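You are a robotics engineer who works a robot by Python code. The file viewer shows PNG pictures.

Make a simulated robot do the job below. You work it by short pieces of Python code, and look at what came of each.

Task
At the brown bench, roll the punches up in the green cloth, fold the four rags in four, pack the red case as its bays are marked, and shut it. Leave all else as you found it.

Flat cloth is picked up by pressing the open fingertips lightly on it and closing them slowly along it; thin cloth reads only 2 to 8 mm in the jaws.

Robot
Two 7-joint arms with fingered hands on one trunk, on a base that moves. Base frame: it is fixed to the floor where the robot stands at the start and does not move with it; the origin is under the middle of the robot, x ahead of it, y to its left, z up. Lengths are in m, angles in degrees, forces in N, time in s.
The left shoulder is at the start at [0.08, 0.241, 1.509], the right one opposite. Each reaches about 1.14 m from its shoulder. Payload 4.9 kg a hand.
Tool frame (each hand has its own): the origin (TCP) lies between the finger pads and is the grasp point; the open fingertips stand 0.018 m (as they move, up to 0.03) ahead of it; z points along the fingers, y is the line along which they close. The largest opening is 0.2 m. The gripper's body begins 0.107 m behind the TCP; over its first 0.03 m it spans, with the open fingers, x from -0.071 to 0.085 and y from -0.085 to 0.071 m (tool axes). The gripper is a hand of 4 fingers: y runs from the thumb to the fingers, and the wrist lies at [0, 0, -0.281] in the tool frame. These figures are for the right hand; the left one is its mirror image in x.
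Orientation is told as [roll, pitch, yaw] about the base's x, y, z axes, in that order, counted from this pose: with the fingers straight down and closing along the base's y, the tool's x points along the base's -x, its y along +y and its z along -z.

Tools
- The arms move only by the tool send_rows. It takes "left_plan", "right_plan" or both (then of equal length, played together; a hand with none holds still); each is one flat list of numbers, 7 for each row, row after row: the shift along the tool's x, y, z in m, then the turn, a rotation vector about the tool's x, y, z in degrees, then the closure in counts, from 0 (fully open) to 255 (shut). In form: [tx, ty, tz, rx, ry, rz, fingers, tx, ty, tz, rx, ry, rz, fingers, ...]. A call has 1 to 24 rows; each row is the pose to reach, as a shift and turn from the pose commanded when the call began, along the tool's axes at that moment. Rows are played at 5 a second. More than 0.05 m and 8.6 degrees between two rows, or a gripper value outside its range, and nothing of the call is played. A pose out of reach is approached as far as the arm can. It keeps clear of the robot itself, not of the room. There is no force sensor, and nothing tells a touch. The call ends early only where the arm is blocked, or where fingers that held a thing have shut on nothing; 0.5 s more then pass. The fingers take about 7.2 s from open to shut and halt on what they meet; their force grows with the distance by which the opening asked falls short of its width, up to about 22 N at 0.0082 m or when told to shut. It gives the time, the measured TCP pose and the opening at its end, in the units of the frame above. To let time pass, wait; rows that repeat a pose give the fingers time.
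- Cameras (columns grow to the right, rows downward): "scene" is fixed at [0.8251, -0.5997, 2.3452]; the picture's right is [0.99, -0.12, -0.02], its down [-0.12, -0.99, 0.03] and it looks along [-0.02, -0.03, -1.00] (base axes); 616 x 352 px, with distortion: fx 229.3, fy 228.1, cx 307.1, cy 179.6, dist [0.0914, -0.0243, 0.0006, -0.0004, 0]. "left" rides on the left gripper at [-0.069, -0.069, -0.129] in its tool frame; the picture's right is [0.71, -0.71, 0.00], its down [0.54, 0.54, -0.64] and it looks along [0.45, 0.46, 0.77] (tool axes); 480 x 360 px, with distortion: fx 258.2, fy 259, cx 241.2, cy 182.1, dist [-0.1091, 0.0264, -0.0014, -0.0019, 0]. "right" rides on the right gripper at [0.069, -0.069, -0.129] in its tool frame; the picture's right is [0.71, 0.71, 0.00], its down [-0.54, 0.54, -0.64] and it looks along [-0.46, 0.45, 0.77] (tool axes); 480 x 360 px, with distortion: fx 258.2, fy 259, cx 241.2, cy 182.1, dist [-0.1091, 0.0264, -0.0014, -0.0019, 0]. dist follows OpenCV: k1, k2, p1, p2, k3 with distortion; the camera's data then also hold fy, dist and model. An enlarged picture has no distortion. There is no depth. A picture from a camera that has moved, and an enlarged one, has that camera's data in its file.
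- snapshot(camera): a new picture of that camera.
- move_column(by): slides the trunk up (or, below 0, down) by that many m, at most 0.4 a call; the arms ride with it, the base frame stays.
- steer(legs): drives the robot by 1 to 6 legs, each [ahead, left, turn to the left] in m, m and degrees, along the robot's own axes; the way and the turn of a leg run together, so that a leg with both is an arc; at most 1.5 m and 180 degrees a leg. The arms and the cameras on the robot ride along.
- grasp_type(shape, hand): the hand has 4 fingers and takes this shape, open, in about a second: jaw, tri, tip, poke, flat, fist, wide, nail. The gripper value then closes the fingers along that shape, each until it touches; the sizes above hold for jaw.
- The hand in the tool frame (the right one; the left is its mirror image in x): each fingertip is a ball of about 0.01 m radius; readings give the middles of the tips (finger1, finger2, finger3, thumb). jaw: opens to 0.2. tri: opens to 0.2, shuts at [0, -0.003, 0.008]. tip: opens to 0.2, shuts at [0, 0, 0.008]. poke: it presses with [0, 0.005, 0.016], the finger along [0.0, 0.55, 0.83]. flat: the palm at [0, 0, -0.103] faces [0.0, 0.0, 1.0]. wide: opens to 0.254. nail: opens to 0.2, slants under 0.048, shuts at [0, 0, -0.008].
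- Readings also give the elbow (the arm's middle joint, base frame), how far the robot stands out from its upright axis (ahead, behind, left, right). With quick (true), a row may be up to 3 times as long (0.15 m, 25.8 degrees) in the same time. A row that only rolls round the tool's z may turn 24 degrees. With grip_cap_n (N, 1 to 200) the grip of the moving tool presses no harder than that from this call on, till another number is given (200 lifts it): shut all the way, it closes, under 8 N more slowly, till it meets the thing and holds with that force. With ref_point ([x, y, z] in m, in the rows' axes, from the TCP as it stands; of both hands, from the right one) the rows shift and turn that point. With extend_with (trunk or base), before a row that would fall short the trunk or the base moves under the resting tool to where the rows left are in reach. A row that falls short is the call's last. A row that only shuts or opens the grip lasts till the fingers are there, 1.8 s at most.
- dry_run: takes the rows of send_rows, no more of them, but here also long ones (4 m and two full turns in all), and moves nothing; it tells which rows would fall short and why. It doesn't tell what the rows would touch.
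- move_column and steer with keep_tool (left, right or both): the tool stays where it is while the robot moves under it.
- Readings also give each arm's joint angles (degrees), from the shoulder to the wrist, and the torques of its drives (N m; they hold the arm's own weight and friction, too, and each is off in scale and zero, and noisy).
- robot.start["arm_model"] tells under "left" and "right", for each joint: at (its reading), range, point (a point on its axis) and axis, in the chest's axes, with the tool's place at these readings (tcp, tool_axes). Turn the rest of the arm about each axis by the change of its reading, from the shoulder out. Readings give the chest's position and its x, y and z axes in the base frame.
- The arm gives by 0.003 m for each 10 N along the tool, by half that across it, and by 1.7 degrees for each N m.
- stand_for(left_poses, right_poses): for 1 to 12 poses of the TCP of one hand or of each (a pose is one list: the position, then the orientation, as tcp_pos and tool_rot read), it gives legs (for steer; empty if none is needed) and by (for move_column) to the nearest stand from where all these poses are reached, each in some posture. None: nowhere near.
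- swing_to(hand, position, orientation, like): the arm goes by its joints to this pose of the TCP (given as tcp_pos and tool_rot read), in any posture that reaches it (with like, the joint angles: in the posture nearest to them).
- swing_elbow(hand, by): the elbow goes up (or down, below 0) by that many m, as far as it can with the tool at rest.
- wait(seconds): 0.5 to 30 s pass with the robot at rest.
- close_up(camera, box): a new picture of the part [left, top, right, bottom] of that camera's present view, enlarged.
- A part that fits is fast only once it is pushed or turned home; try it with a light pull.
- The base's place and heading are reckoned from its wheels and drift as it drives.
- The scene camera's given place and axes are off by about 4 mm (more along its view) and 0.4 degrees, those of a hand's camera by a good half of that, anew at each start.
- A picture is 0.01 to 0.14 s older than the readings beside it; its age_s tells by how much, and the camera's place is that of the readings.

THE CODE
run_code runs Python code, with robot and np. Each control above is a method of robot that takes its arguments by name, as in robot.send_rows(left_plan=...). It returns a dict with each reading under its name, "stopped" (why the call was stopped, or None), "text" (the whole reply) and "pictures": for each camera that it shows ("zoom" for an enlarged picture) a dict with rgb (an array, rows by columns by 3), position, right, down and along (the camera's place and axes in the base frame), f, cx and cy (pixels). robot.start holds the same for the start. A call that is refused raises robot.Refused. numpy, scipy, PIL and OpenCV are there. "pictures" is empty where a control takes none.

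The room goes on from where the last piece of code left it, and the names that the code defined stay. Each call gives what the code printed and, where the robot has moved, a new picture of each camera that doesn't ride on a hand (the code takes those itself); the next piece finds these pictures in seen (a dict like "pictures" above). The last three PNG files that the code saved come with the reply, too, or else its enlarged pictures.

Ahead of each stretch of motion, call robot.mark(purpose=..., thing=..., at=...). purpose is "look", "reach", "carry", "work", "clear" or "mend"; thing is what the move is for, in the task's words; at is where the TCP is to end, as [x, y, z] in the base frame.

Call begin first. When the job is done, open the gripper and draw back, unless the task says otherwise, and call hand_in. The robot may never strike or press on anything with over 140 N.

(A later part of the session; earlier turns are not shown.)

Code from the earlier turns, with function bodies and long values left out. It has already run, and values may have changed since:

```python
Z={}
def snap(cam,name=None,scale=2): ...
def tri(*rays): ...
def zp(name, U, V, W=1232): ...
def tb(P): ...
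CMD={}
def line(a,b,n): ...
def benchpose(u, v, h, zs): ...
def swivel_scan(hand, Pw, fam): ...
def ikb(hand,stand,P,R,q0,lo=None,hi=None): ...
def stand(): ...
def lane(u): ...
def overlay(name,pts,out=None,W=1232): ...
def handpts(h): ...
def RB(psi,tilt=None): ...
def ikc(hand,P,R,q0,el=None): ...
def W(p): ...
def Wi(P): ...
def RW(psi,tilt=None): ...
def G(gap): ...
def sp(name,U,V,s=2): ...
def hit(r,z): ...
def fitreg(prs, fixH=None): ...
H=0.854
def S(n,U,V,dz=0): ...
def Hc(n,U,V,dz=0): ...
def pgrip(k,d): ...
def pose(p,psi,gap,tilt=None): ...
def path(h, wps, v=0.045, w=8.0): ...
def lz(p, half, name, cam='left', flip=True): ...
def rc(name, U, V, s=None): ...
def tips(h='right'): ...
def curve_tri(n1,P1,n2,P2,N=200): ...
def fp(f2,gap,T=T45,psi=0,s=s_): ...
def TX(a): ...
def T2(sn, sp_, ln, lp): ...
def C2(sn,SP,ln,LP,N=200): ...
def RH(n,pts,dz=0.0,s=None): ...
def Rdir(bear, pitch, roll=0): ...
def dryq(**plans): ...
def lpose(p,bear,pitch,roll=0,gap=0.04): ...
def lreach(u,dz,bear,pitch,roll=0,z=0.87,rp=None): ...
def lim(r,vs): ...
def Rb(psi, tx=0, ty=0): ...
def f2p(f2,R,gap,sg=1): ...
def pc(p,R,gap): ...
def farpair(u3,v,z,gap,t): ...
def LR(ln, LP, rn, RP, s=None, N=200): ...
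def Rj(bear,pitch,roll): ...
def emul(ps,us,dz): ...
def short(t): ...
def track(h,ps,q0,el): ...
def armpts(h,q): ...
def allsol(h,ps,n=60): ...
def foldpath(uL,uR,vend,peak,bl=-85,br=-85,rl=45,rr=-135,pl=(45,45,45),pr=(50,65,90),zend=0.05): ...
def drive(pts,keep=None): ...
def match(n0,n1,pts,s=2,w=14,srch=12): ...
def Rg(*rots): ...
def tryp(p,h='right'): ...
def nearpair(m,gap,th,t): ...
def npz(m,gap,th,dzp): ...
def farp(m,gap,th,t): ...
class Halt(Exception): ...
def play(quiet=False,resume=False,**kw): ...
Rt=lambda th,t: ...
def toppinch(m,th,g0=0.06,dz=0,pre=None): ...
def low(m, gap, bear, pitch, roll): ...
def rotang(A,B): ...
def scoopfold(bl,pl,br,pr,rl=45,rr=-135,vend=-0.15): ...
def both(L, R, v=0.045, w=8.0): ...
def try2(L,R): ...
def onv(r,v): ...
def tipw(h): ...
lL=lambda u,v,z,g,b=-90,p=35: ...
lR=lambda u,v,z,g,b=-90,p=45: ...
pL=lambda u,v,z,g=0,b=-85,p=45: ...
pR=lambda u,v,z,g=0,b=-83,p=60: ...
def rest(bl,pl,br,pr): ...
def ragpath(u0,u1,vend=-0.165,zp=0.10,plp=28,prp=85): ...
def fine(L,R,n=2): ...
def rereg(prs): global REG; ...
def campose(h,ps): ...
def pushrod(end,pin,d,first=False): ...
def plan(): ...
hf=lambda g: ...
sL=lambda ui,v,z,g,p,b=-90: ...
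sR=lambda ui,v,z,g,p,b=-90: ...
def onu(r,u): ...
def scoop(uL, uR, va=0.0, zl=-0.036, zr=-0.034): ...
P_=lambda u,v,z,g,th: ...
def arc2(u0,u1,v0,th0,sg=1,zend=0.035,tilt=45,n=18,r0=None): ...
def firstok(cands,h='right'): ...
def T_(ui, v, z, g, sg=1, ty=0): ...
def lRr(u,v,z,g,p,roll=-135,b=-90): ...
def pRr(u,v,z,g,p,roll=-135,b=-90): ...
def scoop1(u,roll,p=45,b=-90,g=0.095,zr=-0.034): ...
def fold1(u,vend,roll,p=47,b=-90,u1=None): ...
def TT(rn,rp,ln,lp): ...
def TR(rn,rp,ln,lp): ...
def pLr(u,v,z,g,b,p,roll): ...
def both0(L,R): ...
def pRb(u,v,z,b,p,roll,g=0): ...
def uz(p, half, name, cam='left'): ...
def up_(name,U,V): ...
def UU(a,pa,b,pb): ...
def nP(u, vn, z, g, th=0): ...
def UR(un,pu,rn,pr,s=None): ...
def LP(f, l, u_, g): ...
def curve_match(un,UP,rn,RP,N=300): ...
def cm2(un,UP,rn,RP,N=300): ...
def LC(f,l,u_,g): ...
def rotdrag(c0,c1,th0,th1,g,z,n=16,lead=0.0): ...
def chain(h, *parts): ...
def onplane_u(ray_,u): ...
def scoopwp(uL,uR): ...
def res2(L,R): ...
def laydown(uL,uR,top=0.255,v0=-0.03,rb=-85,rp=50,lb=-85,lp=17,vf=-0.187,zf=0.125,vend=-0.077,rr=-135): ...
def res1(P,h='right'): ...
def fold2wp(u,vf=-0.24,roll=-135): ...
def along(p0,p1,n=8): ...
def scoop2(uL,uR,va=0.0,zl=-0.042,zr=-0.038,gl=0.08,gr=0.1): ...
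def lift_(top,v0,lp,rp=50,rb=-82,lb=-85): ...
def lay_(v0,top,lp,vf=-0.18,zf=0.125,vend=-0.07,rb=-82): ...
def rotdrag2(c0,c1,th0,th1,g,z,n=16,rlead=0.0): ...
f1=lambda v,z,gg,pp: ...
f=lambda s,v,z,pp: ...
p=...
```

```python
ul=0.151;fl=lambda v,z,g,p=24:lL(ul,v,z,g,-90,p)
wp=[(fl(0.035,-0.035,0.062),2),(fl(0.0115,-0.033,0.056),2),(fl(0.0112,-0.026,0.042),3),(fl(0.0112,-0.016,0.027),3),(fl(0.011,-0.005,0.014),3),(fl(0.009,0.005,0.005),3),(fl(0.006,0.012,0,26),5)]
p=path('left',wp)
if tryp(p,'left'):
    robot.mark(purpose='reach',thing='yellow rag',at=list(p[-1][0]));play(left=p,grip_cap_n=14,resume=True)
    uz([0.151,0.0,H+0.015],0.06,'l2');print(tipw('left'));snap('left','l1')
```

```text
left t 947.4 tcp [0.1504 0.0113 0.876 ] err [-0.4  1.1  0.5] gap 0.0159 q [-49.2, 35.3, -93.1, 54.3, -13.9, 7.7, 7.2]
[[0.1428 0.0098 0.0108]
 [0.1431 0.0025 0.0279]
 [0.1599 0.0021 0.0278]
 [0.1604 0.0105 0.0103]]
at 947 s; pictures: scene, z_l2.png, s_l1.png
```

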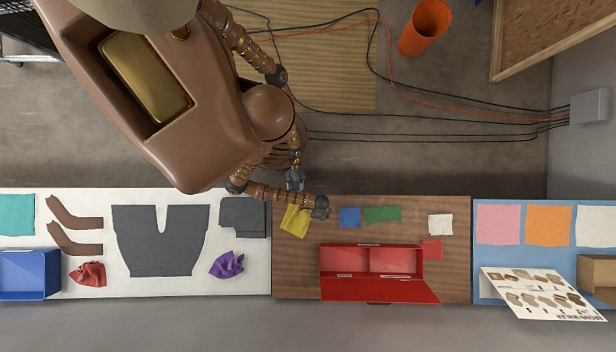

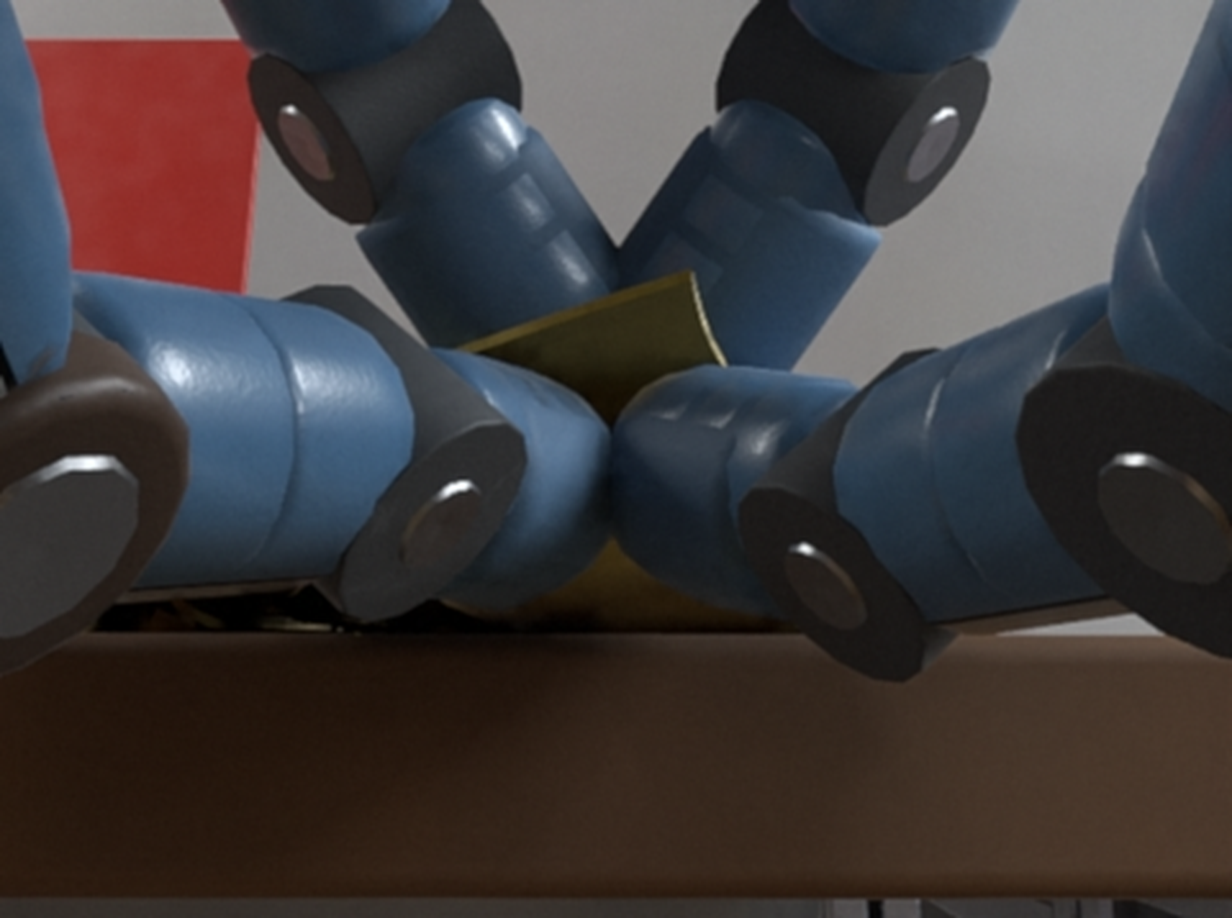

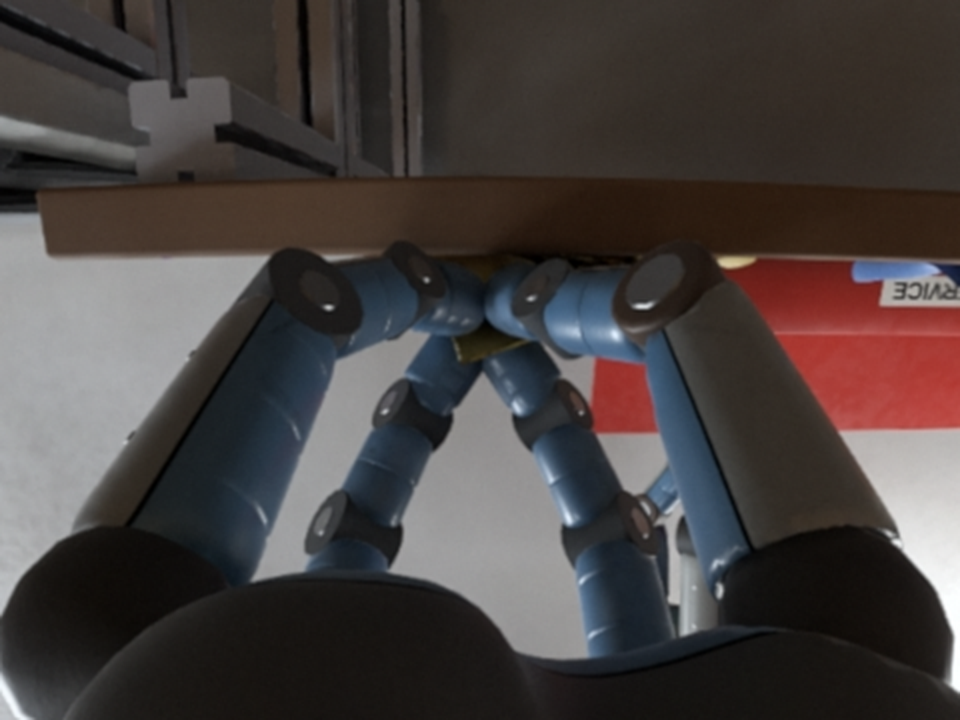

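```python
RH('r1',[(584,200),(660,110),(500,120)],0.001,2)
g=0.028;z=0.0056;m0=(0.246,-0.096);m1=(0.352,-0.007)
p=path('right',[lR(0.262,-0.098,0.06,g,-112,70),(lR(*m0,0.028,g,-118,70),2),(lR(*m0,z,g,-118,70),3)])
n=10
R2=line(p[-1],lR(*m1,z,g,-90,70),n);L2=line(CMD['left'],pL(0.148,0.008,0.028,0,-66,26),n)
if try2([CMD['left']]*len(p)+L2,p+R2):
    robot.mark(purpose='reach',thing='yellow rag',at=list(p[-1][0]));play(right=p,grip_cap_n=14);print(tipw('right'))
    snap('right','r1')
    robot.mark(purpose='work',thing='yellow rag',at=list(R2[-1][0]));play(left=L2,right=R2,resume=True);print(tipw('right'))
    snap('right','r2');lz([0.25,-0.1,H],0.3,'w0','scene')
```

```text
(584, 200) [ 0.2892 -0.0849]
(660, 110) [ 0.2486 -0.0594]
(500, 120) [ 0.2591 -0.1247]
right t 949.3 tcp [ 0.2401 -0.106   0.8745] err [0.3 1.4 1.7] gap 0.0282 q [5.9, -38.1, 54.5, 105.4, 10.4, -84.3, -36.7]
[[ 0.231  -0.0877  0.0073]
 [ 0.2609 -0.1022  0.0074]
 [ 0.2469 -0.1303  0.0188]
 [ 0.2167 -0.1141  0.0189]]
left t 951.8 tcp [0.1442 0.0158 0.8857] err [-0.7  1.4  0.2] gap 0.0126 q [-59.2, 13.9, -57.6, 64.8, -34.4, -12.6, 5.5]
right t 951.8 tcp [ 0.3506 -0.0199  0.8749] err [-1.4  0.1  2.1] gap 0.0282 q [-4.5, -38.4, 47.1, 109.8, 7.1, -81.5, -45.6]
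[[ 0.3349 -0.0074  0.0078]
 [ 0.3671 -0.0069  0.0078]
 [ 0.368  -0.0382  0.0192]
 [ 0.3337 -0.0381  0.0194]]
at 953 s; pictures: scene, s_r1.png, s_r2.png, z_w0.png
```

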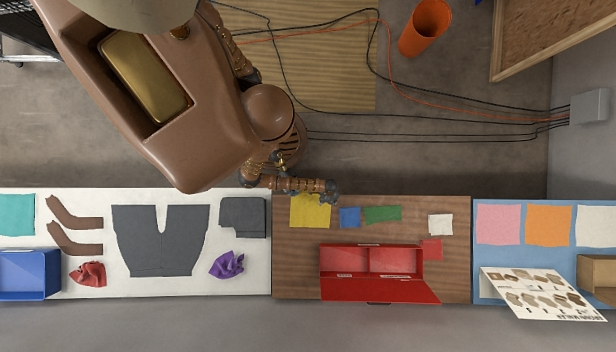

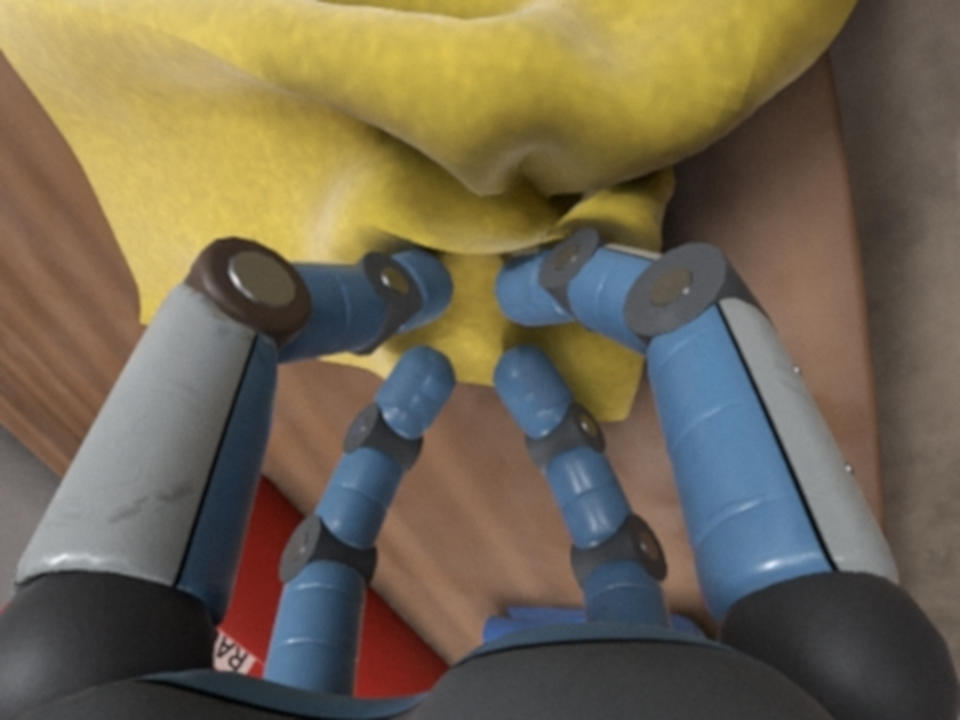

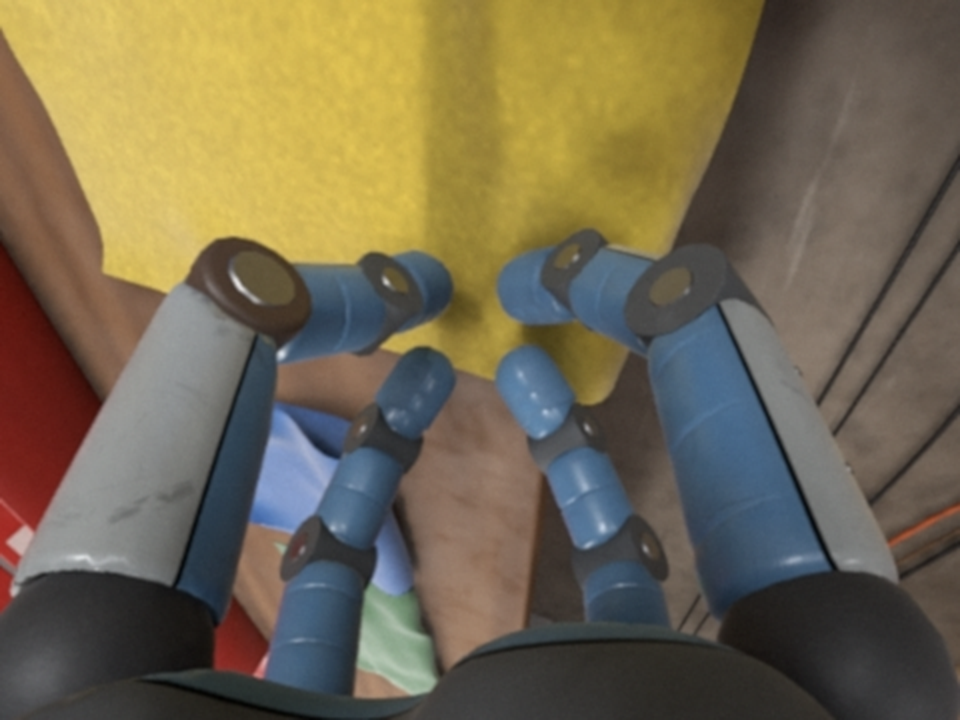

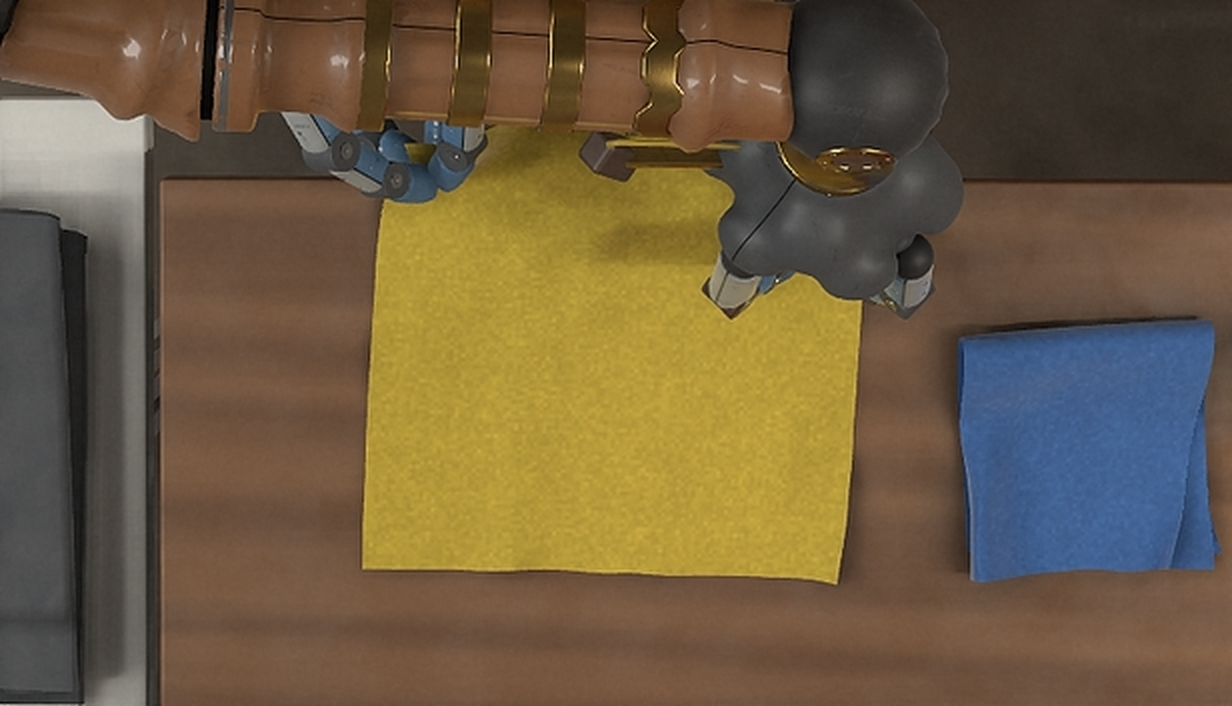

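```python
for q in [(363,569),(837,583),(861,305),(382,205)]:print(q,S('w0',*q).round(4))
p=path('right',[(lR(0.351,-0.004,0.04,0.042,-90,68),3),(pR(0.344,0.045,0.05,0.072,-90,57),5),(lR(0.339,0.06,-0.036,0.1,-89,46),5)])
if tryp(p):
    robot.mark(purpose='reach',thing='yellow rag',at=list(p[-1][0]));play(right=p)
    snap('right','r1');lz([0.25,-0.1,H],0.3,'w0','scene');print(tipw('right'))
```

```text
(363, 569) [ 0.1085 -0.2139  0.854 ]
(837, 583) [ 0.367  -0.2202  0.854 ]
(861, 305) [ 0.3794 -0.0681  0.854 ]
(382, 205) [ 0.1191 -0.0145  0.854 ]
right t 956.4 tcp [0.3397 0.0364 0.8538] err [0.4 1.1 0.8] gap 0.0996 q [-6.2, -35.9, 26.5, 105.4, -26.6, -87.5, -22.9]
[[ 0.297   0.0601 -0.0358]
 [ 0.3822  0.0625 -0.0343]
 [ 0.3821  0.0022  0.023 ]
 [ 0.2978 -0.001   0.0237]]
at 956 s; pictures: scene, s_r1.png, z_w0.png
```

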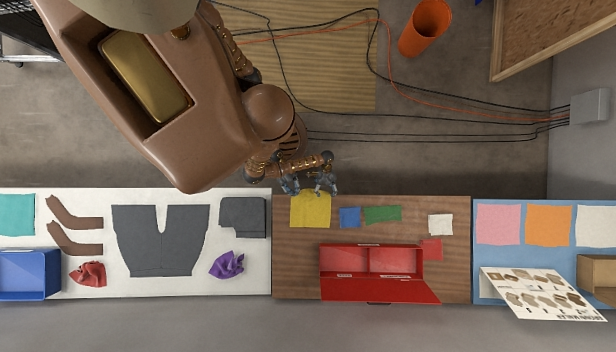

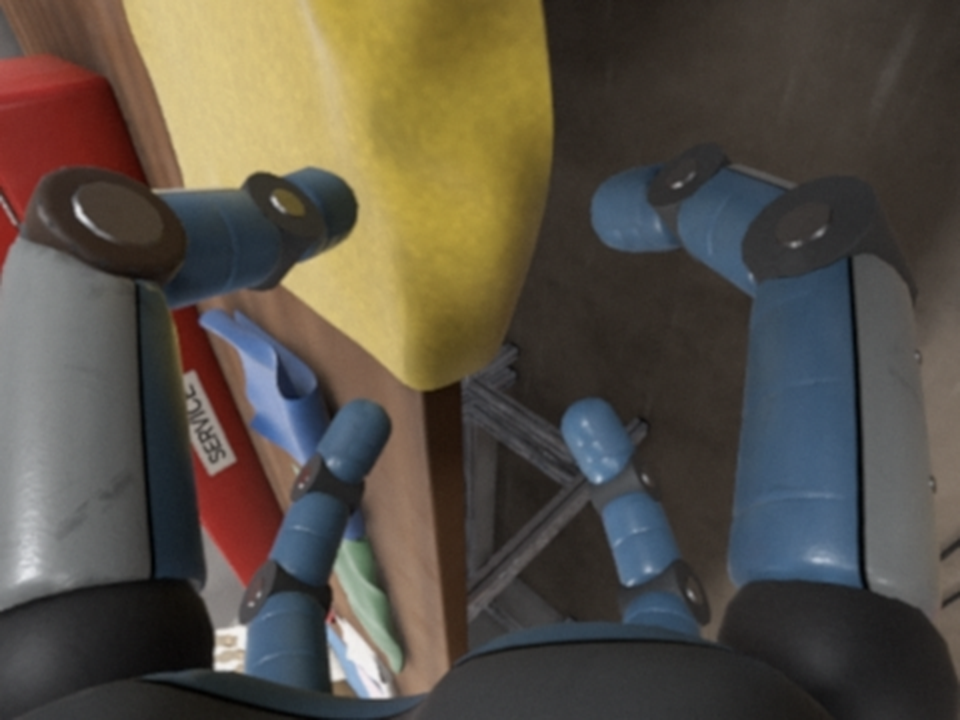

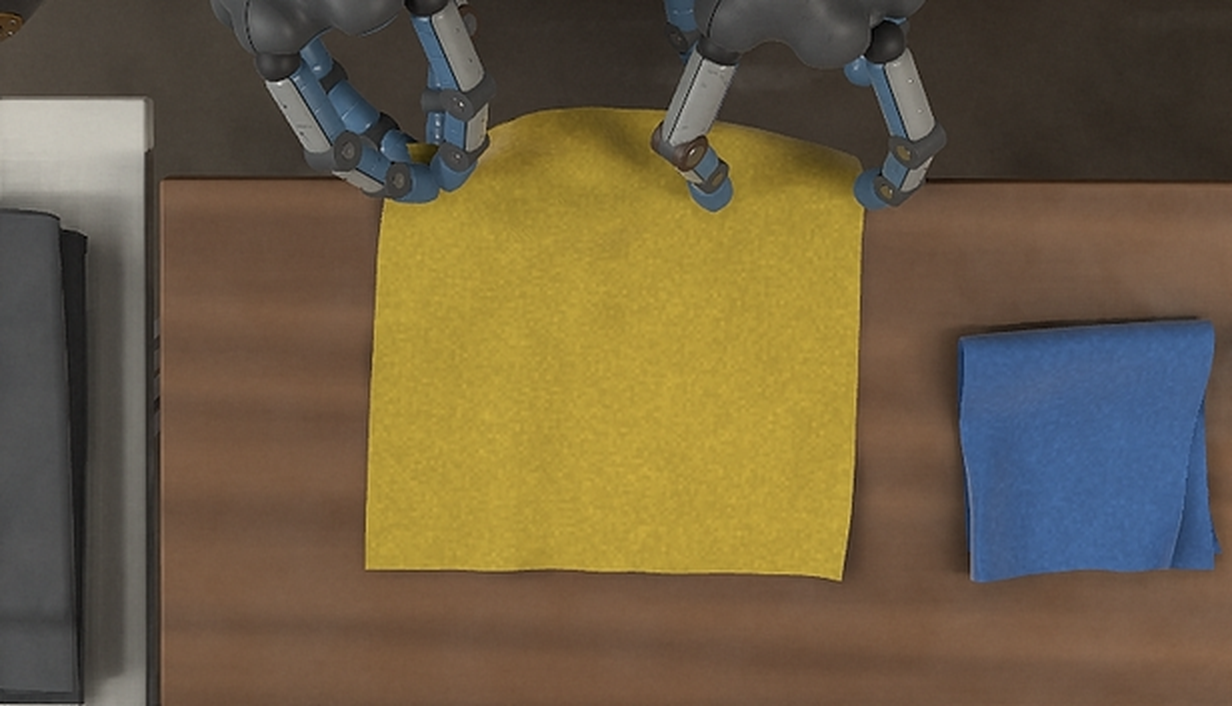

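```python
def SR(sn,SP,rn,RP,s=2,N=150):
    c=np.array(SP,float);out=[]
    for p in RP:
        r1=rc(rn,p[0],p[1],s);best=None
        for t in np.linspace(0,len(c)-1,N):
            q=[np.interp(t,range(len(c)),c[:,0]),np.interp(t,range(len(c)),c[:,1])]
            o,d=zp(sn,*q);a=W(tb(o));b=W(tb(o+d));X,e=tri((a,b-a),r1)
            if best is None or e[0]<best[0]:best=(e[0],Wi(X)-[0,0,H],q)
        print(p,round(best[0],4),best[1].round(4),np.round(best[2]));out.append(best[1])
    return out
SR('w0',[(862,160),(810,143),(760,129),(690,114),(600,107)],'r1',[(497,352),(510,325),(525,285),(540,230),(551,160)])
lz([0.37,0.01,H-0.02],0.07,'r2','right',False);uz([0.33,0.02,H-0.01],0.12,'l2')
```

```text
(497, 352) 0.0 [ 0.3832  0.007  -0.0418] [862. 160.]
(510, 325) 0.0 [ 0.3662  0.0125 -0.0431] [831. 150.]
(525, 285) 0.0 [ 0.3433  0.0195 -0.0422] [790. 137.]
(540, 230) 0.0 [ 0.3174  0.0262 -0.0398] [744. 126.]
(551, 160) 0.0002 [ 0.2902  0.0325 -0.0337] [695. 115.]
at 956 s; pictures: z_r2.png, z_l2.png
```

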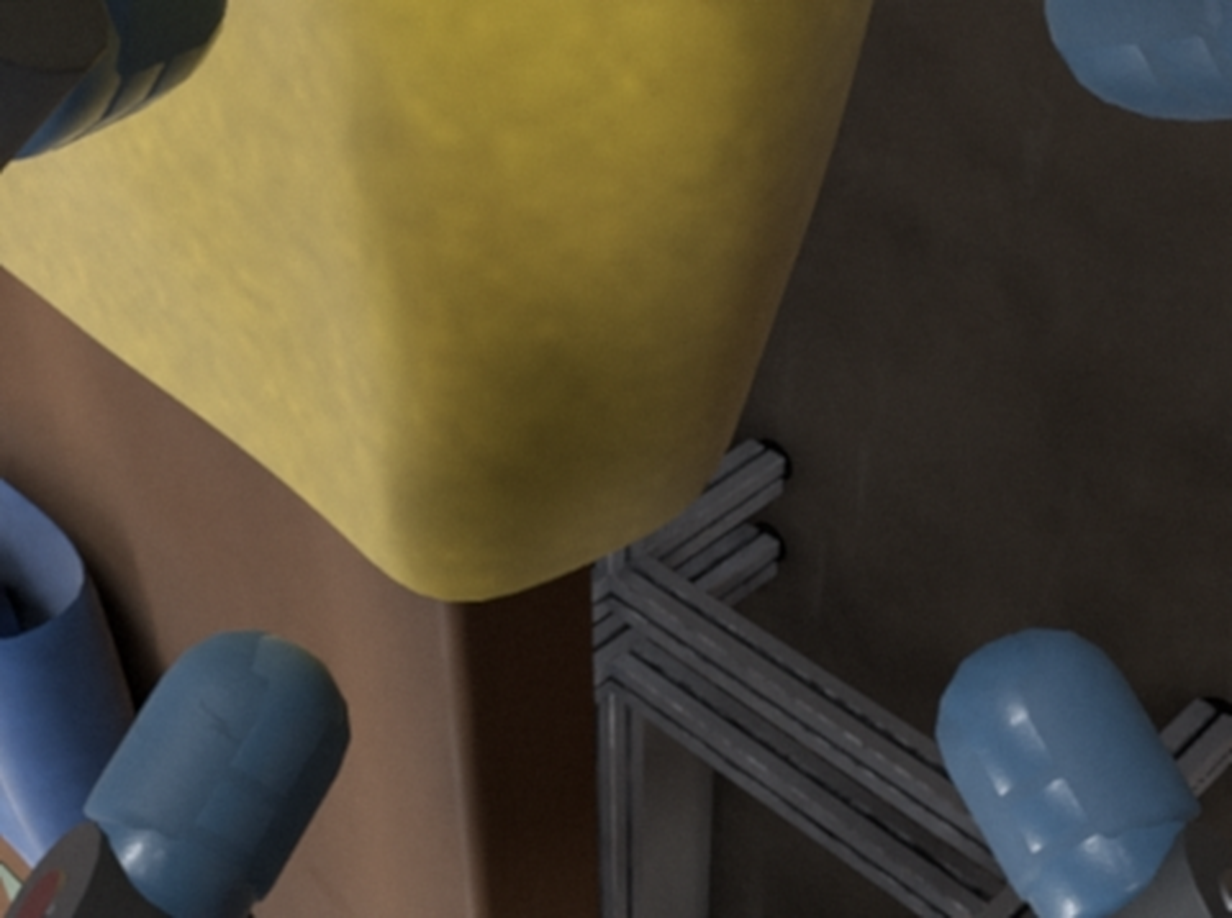

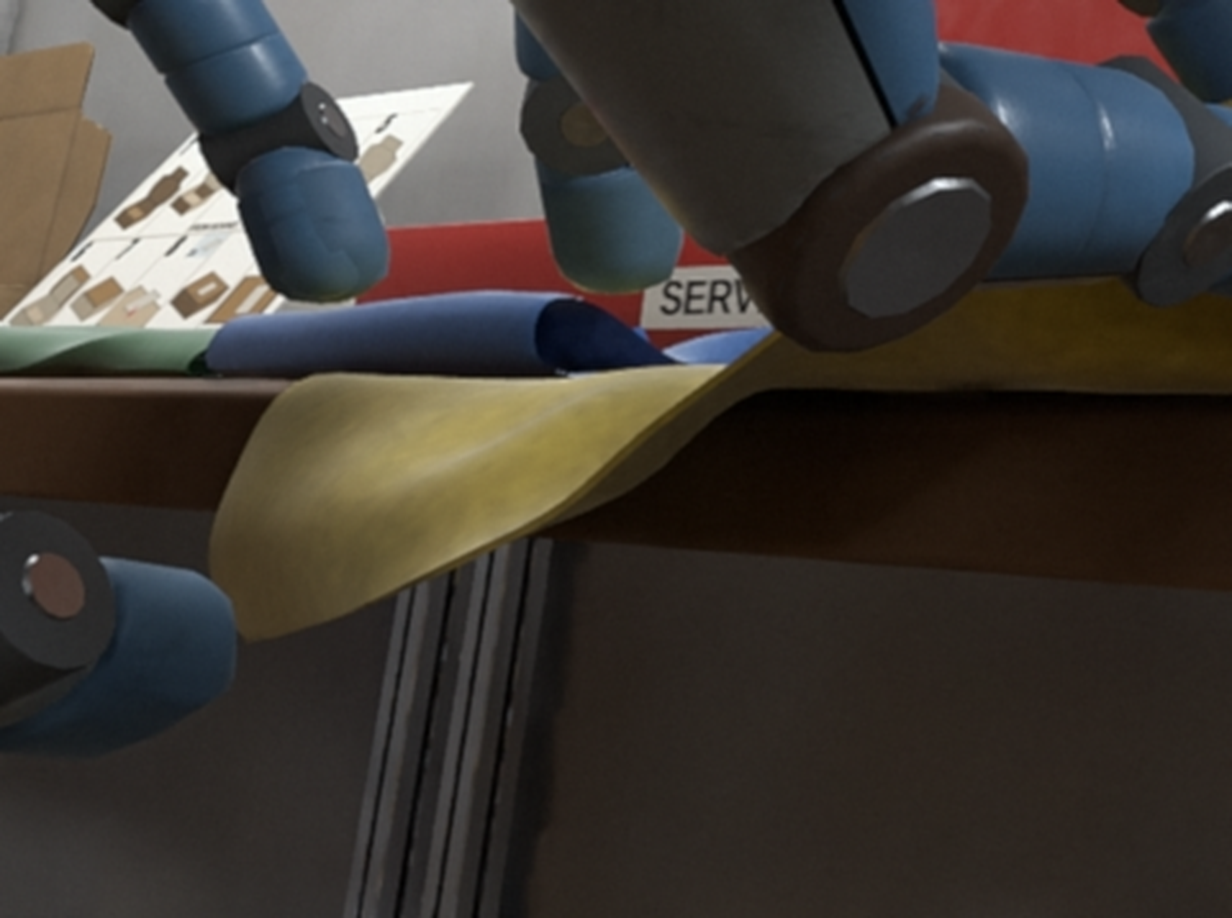

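```python
fr=lambda u,v,z,g=0.1,p=46:lR(u,v,z,g,-90,p)
p=path('right',[(fr(0.332,0.052,-0.046),1),(fr(0.332,0.051,-0.0538),2),(fr(0.332,0.026,-0.0538),4),(fr(0.336,0.024,-0.041),2)])
if tryp(p):
    robot.mark(purpose='work',thing='yellow rag',at=list(p[-1][0]));play(right=p)
    snap('right','r1');uz([0.33,0.02,H-0.01],0.12,'l2');lz([0.25,-0.1,H],0.3,'w0','scene');print(tipw('right'))
```

```text
right t 959.3 tcp [0.3363 0.0012 0.8489] err [0.5 1.8 0.9] gap 0.099 q [-6.0, -36.5, 30.1, 103.6, -25.0, -84.4, -24.4]
[[ 0.2939  0.0257 -0.0406]
 [ 0.3792  0.0266 -0.0393]
 [ 0.3783 -0.0352  0.0172]
 [ 0.2936 -0.0345  0.0175]]
at 959 s; pictures: scene, s_r1.png, z_l2.png, z_w0.png
```

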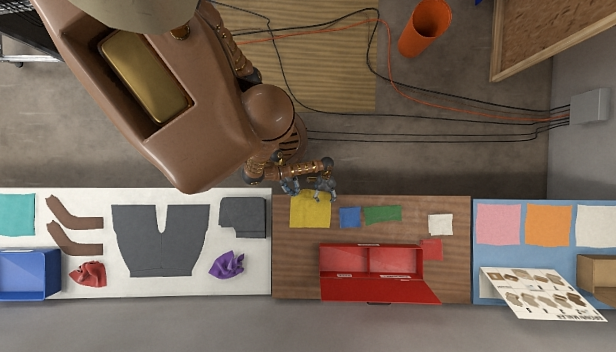

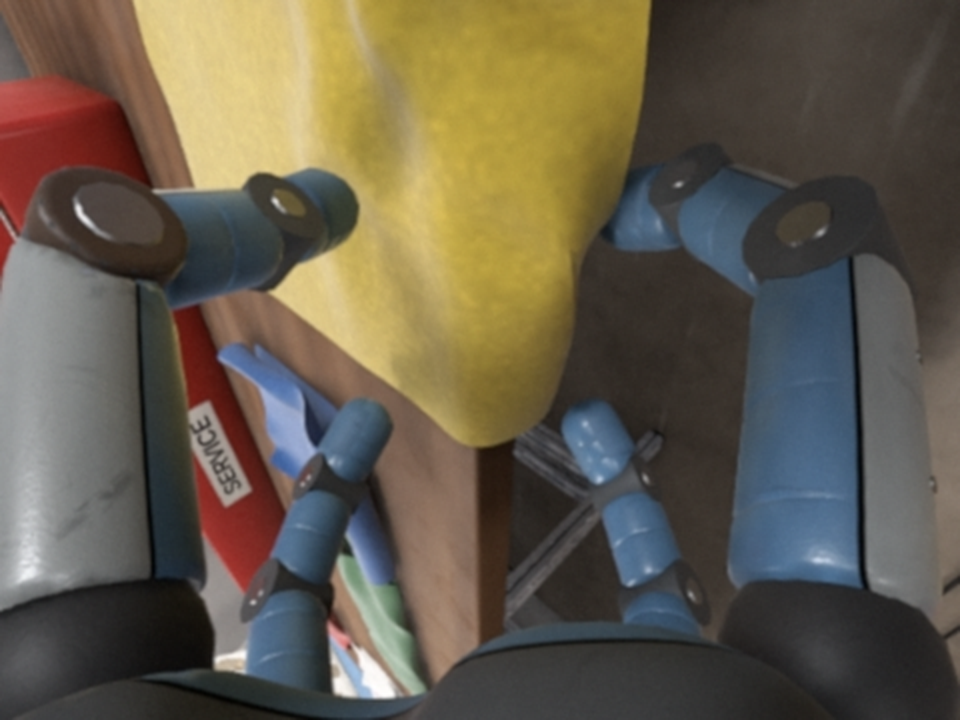

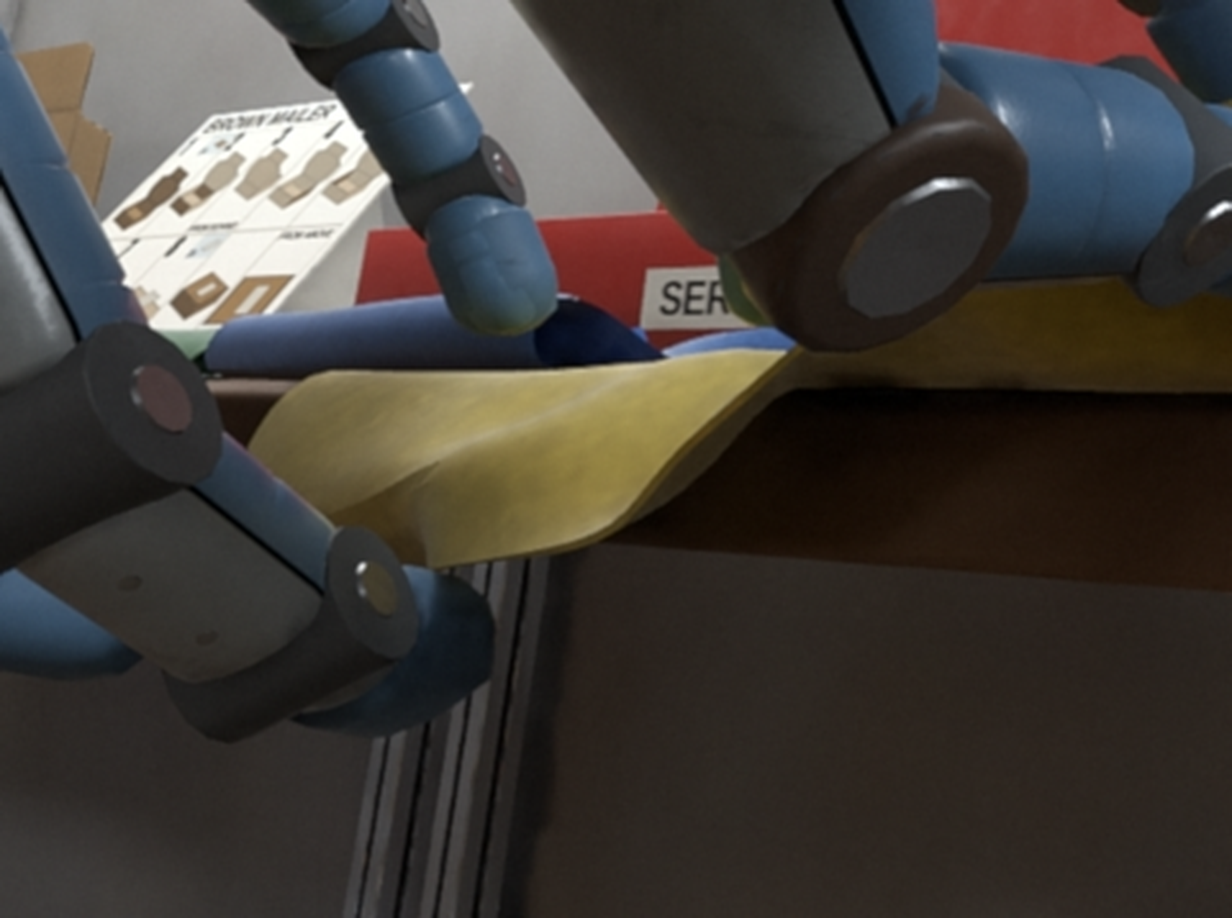

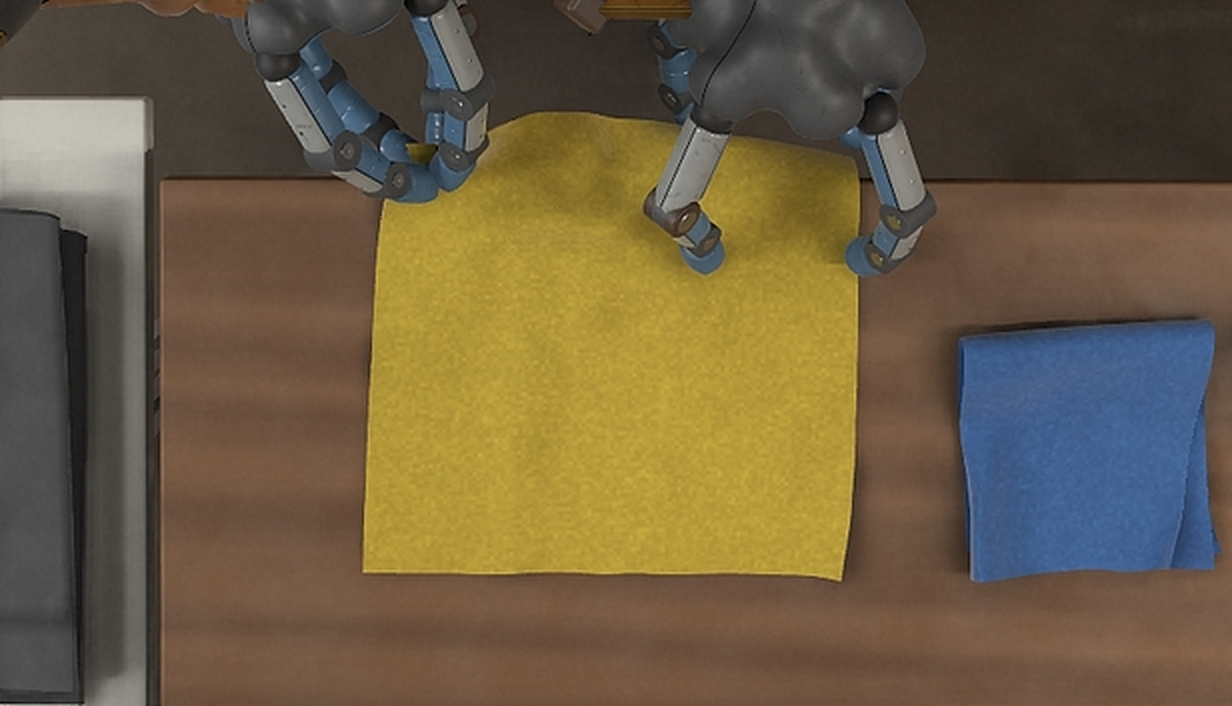

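```python
p1=path('right',[(fr(0.336,0.06,-0.044),2),fr(0.334,0.056,0.035,0.1,52),fr(0.328,-0.135,0.032,0.1,58),(fr(0.326,-0.15,0.014,0.1,58),1),(fr(0.326,-0.151,0.0052,0.1,58),2)])
R2=line(p1[-1],fr(0.324,-0.176,0.0052,0.1,58),4);L2=line(CMD['left'],pL(0.147,-0.002,0.028,0,-68,26),4)
if try2([CMD['left']]*len(p1)+L2,p1+R2):
    robot.mark(purpose='mend',thing='yellow rag',at=list(R2[-1][0]));play(left=[CMD['left']]*len(p1)+L2,right=p1+R2,resume=True)
    uz([0.33,0.02,H-0.01],0.12,'l2');lz([0.25,-0.1,H],0.3,'w0','scene');print(tipw('right'))
```

```text
left t 963.1 tcp [0.1442 0.0058 0.8864] err [-0.   1.1  0.9] gap 0.012 q [-58.7, 16.3, -60.8, 63.5, -30.8, -12.0, 4.2]
right t 963.1 tcp [ 0.3241 -0.2052  0.8906] err [0.4 2.2 2.3] gap 0.099 q [-11.8, -44.1, 60.0, 98.0, 5.5, -70.4, -49.5]
[[ 0.2827 -0.1745  0.008 ]
 [ 0.3669 -0.1747  0.0086]
 [ 0.3655 -0.2447  0.0512]
 [ 0.2814 -0.2448  0.0512]]
at 963 s; pictures: scene, z_l2.png, z_w0.png
```

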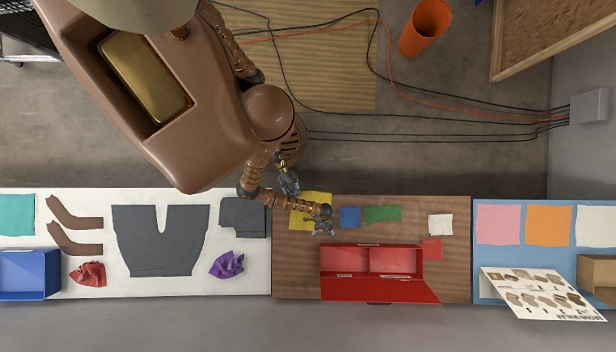

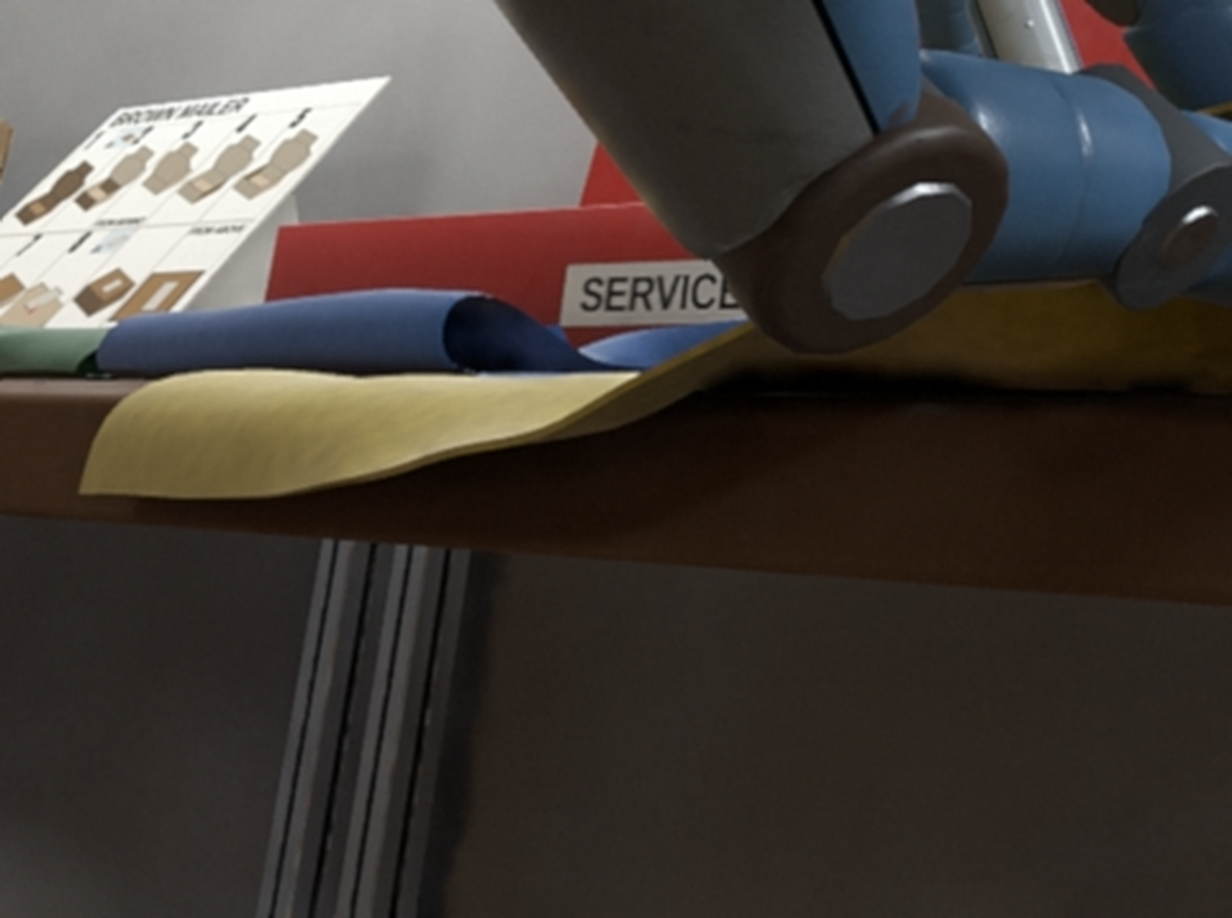

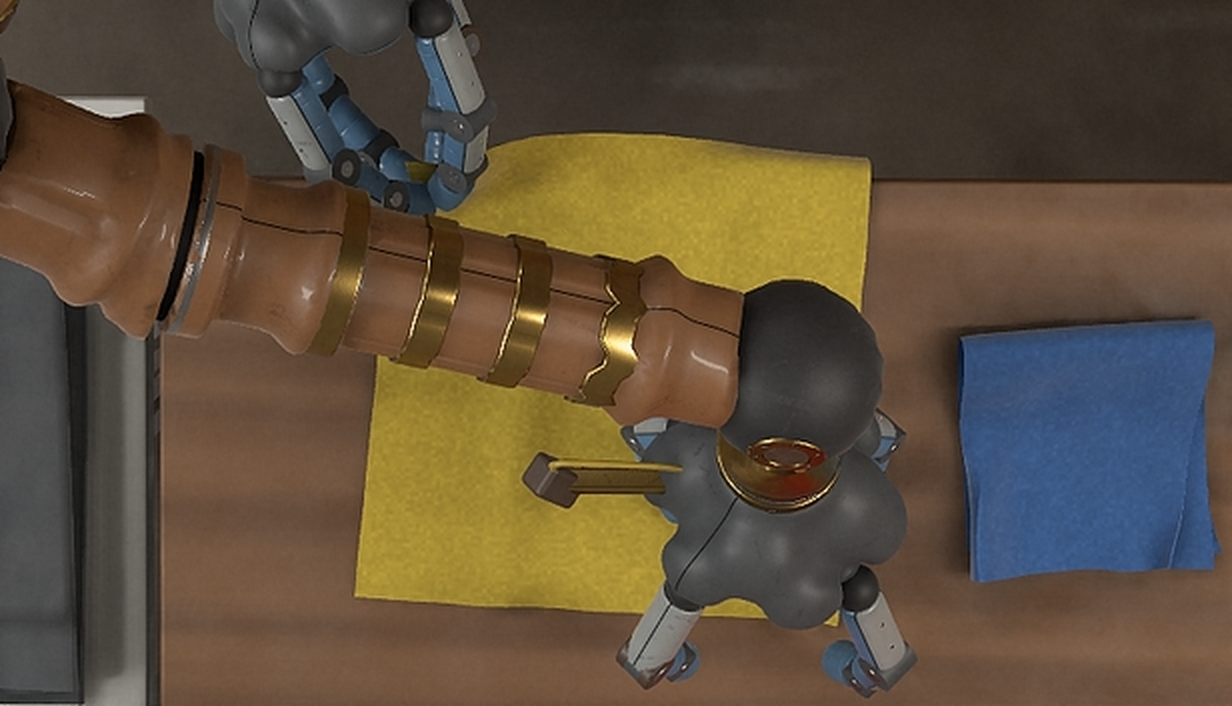

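```python
T2('w0',(870,158),'l2',(80,493))
for q in [(800,151),(740,145),(680,136)]:print(S('w0',*q,-0.02).round(4))
p=path('right',[(fr(0.326,-0.165,0.035,0.1,58),2),fr(0.336,0.056,0.035,0.1,52),(fr(0.337,0.056,-0.039,0.1,46),2)])
robot.mark(purpose='reach',thing='yellow rag',at=list(p[-1][0]));play(right=p)
snap('right','r1');uz([0.33,0.02,H-0.01],0.12,'l2');lz([0.25,-0.1,H],0.3,'w0','scene');print(tipw('right'))
```

```text
[ 0.3858  0.0101 -0.0207] 0.0001
[0.3473 0.0138 0.834 ]
[0.3143 0.017  0.834 ]
[0.2814 0.0219 0.834 ]
right t 965.4 tcp [0.3376 0.0327 0.8504] err [0.8 1.4 0.4] gap 0.0996 q [-4.8, -35.3, 26.5, 104.7, -27.0, -87.1, -22.9]
[[ 0.2953  0.0574 -0.0392]
 [ 0.3801  0.0572 -0.0389]
 [ 0.3788 -0.0028  0.0193]
 [ 0.2948 -0.0027  0.0189]]
at 965 s; pictures: scene, s_r1.png, z_l2.png, z_w0.png
```

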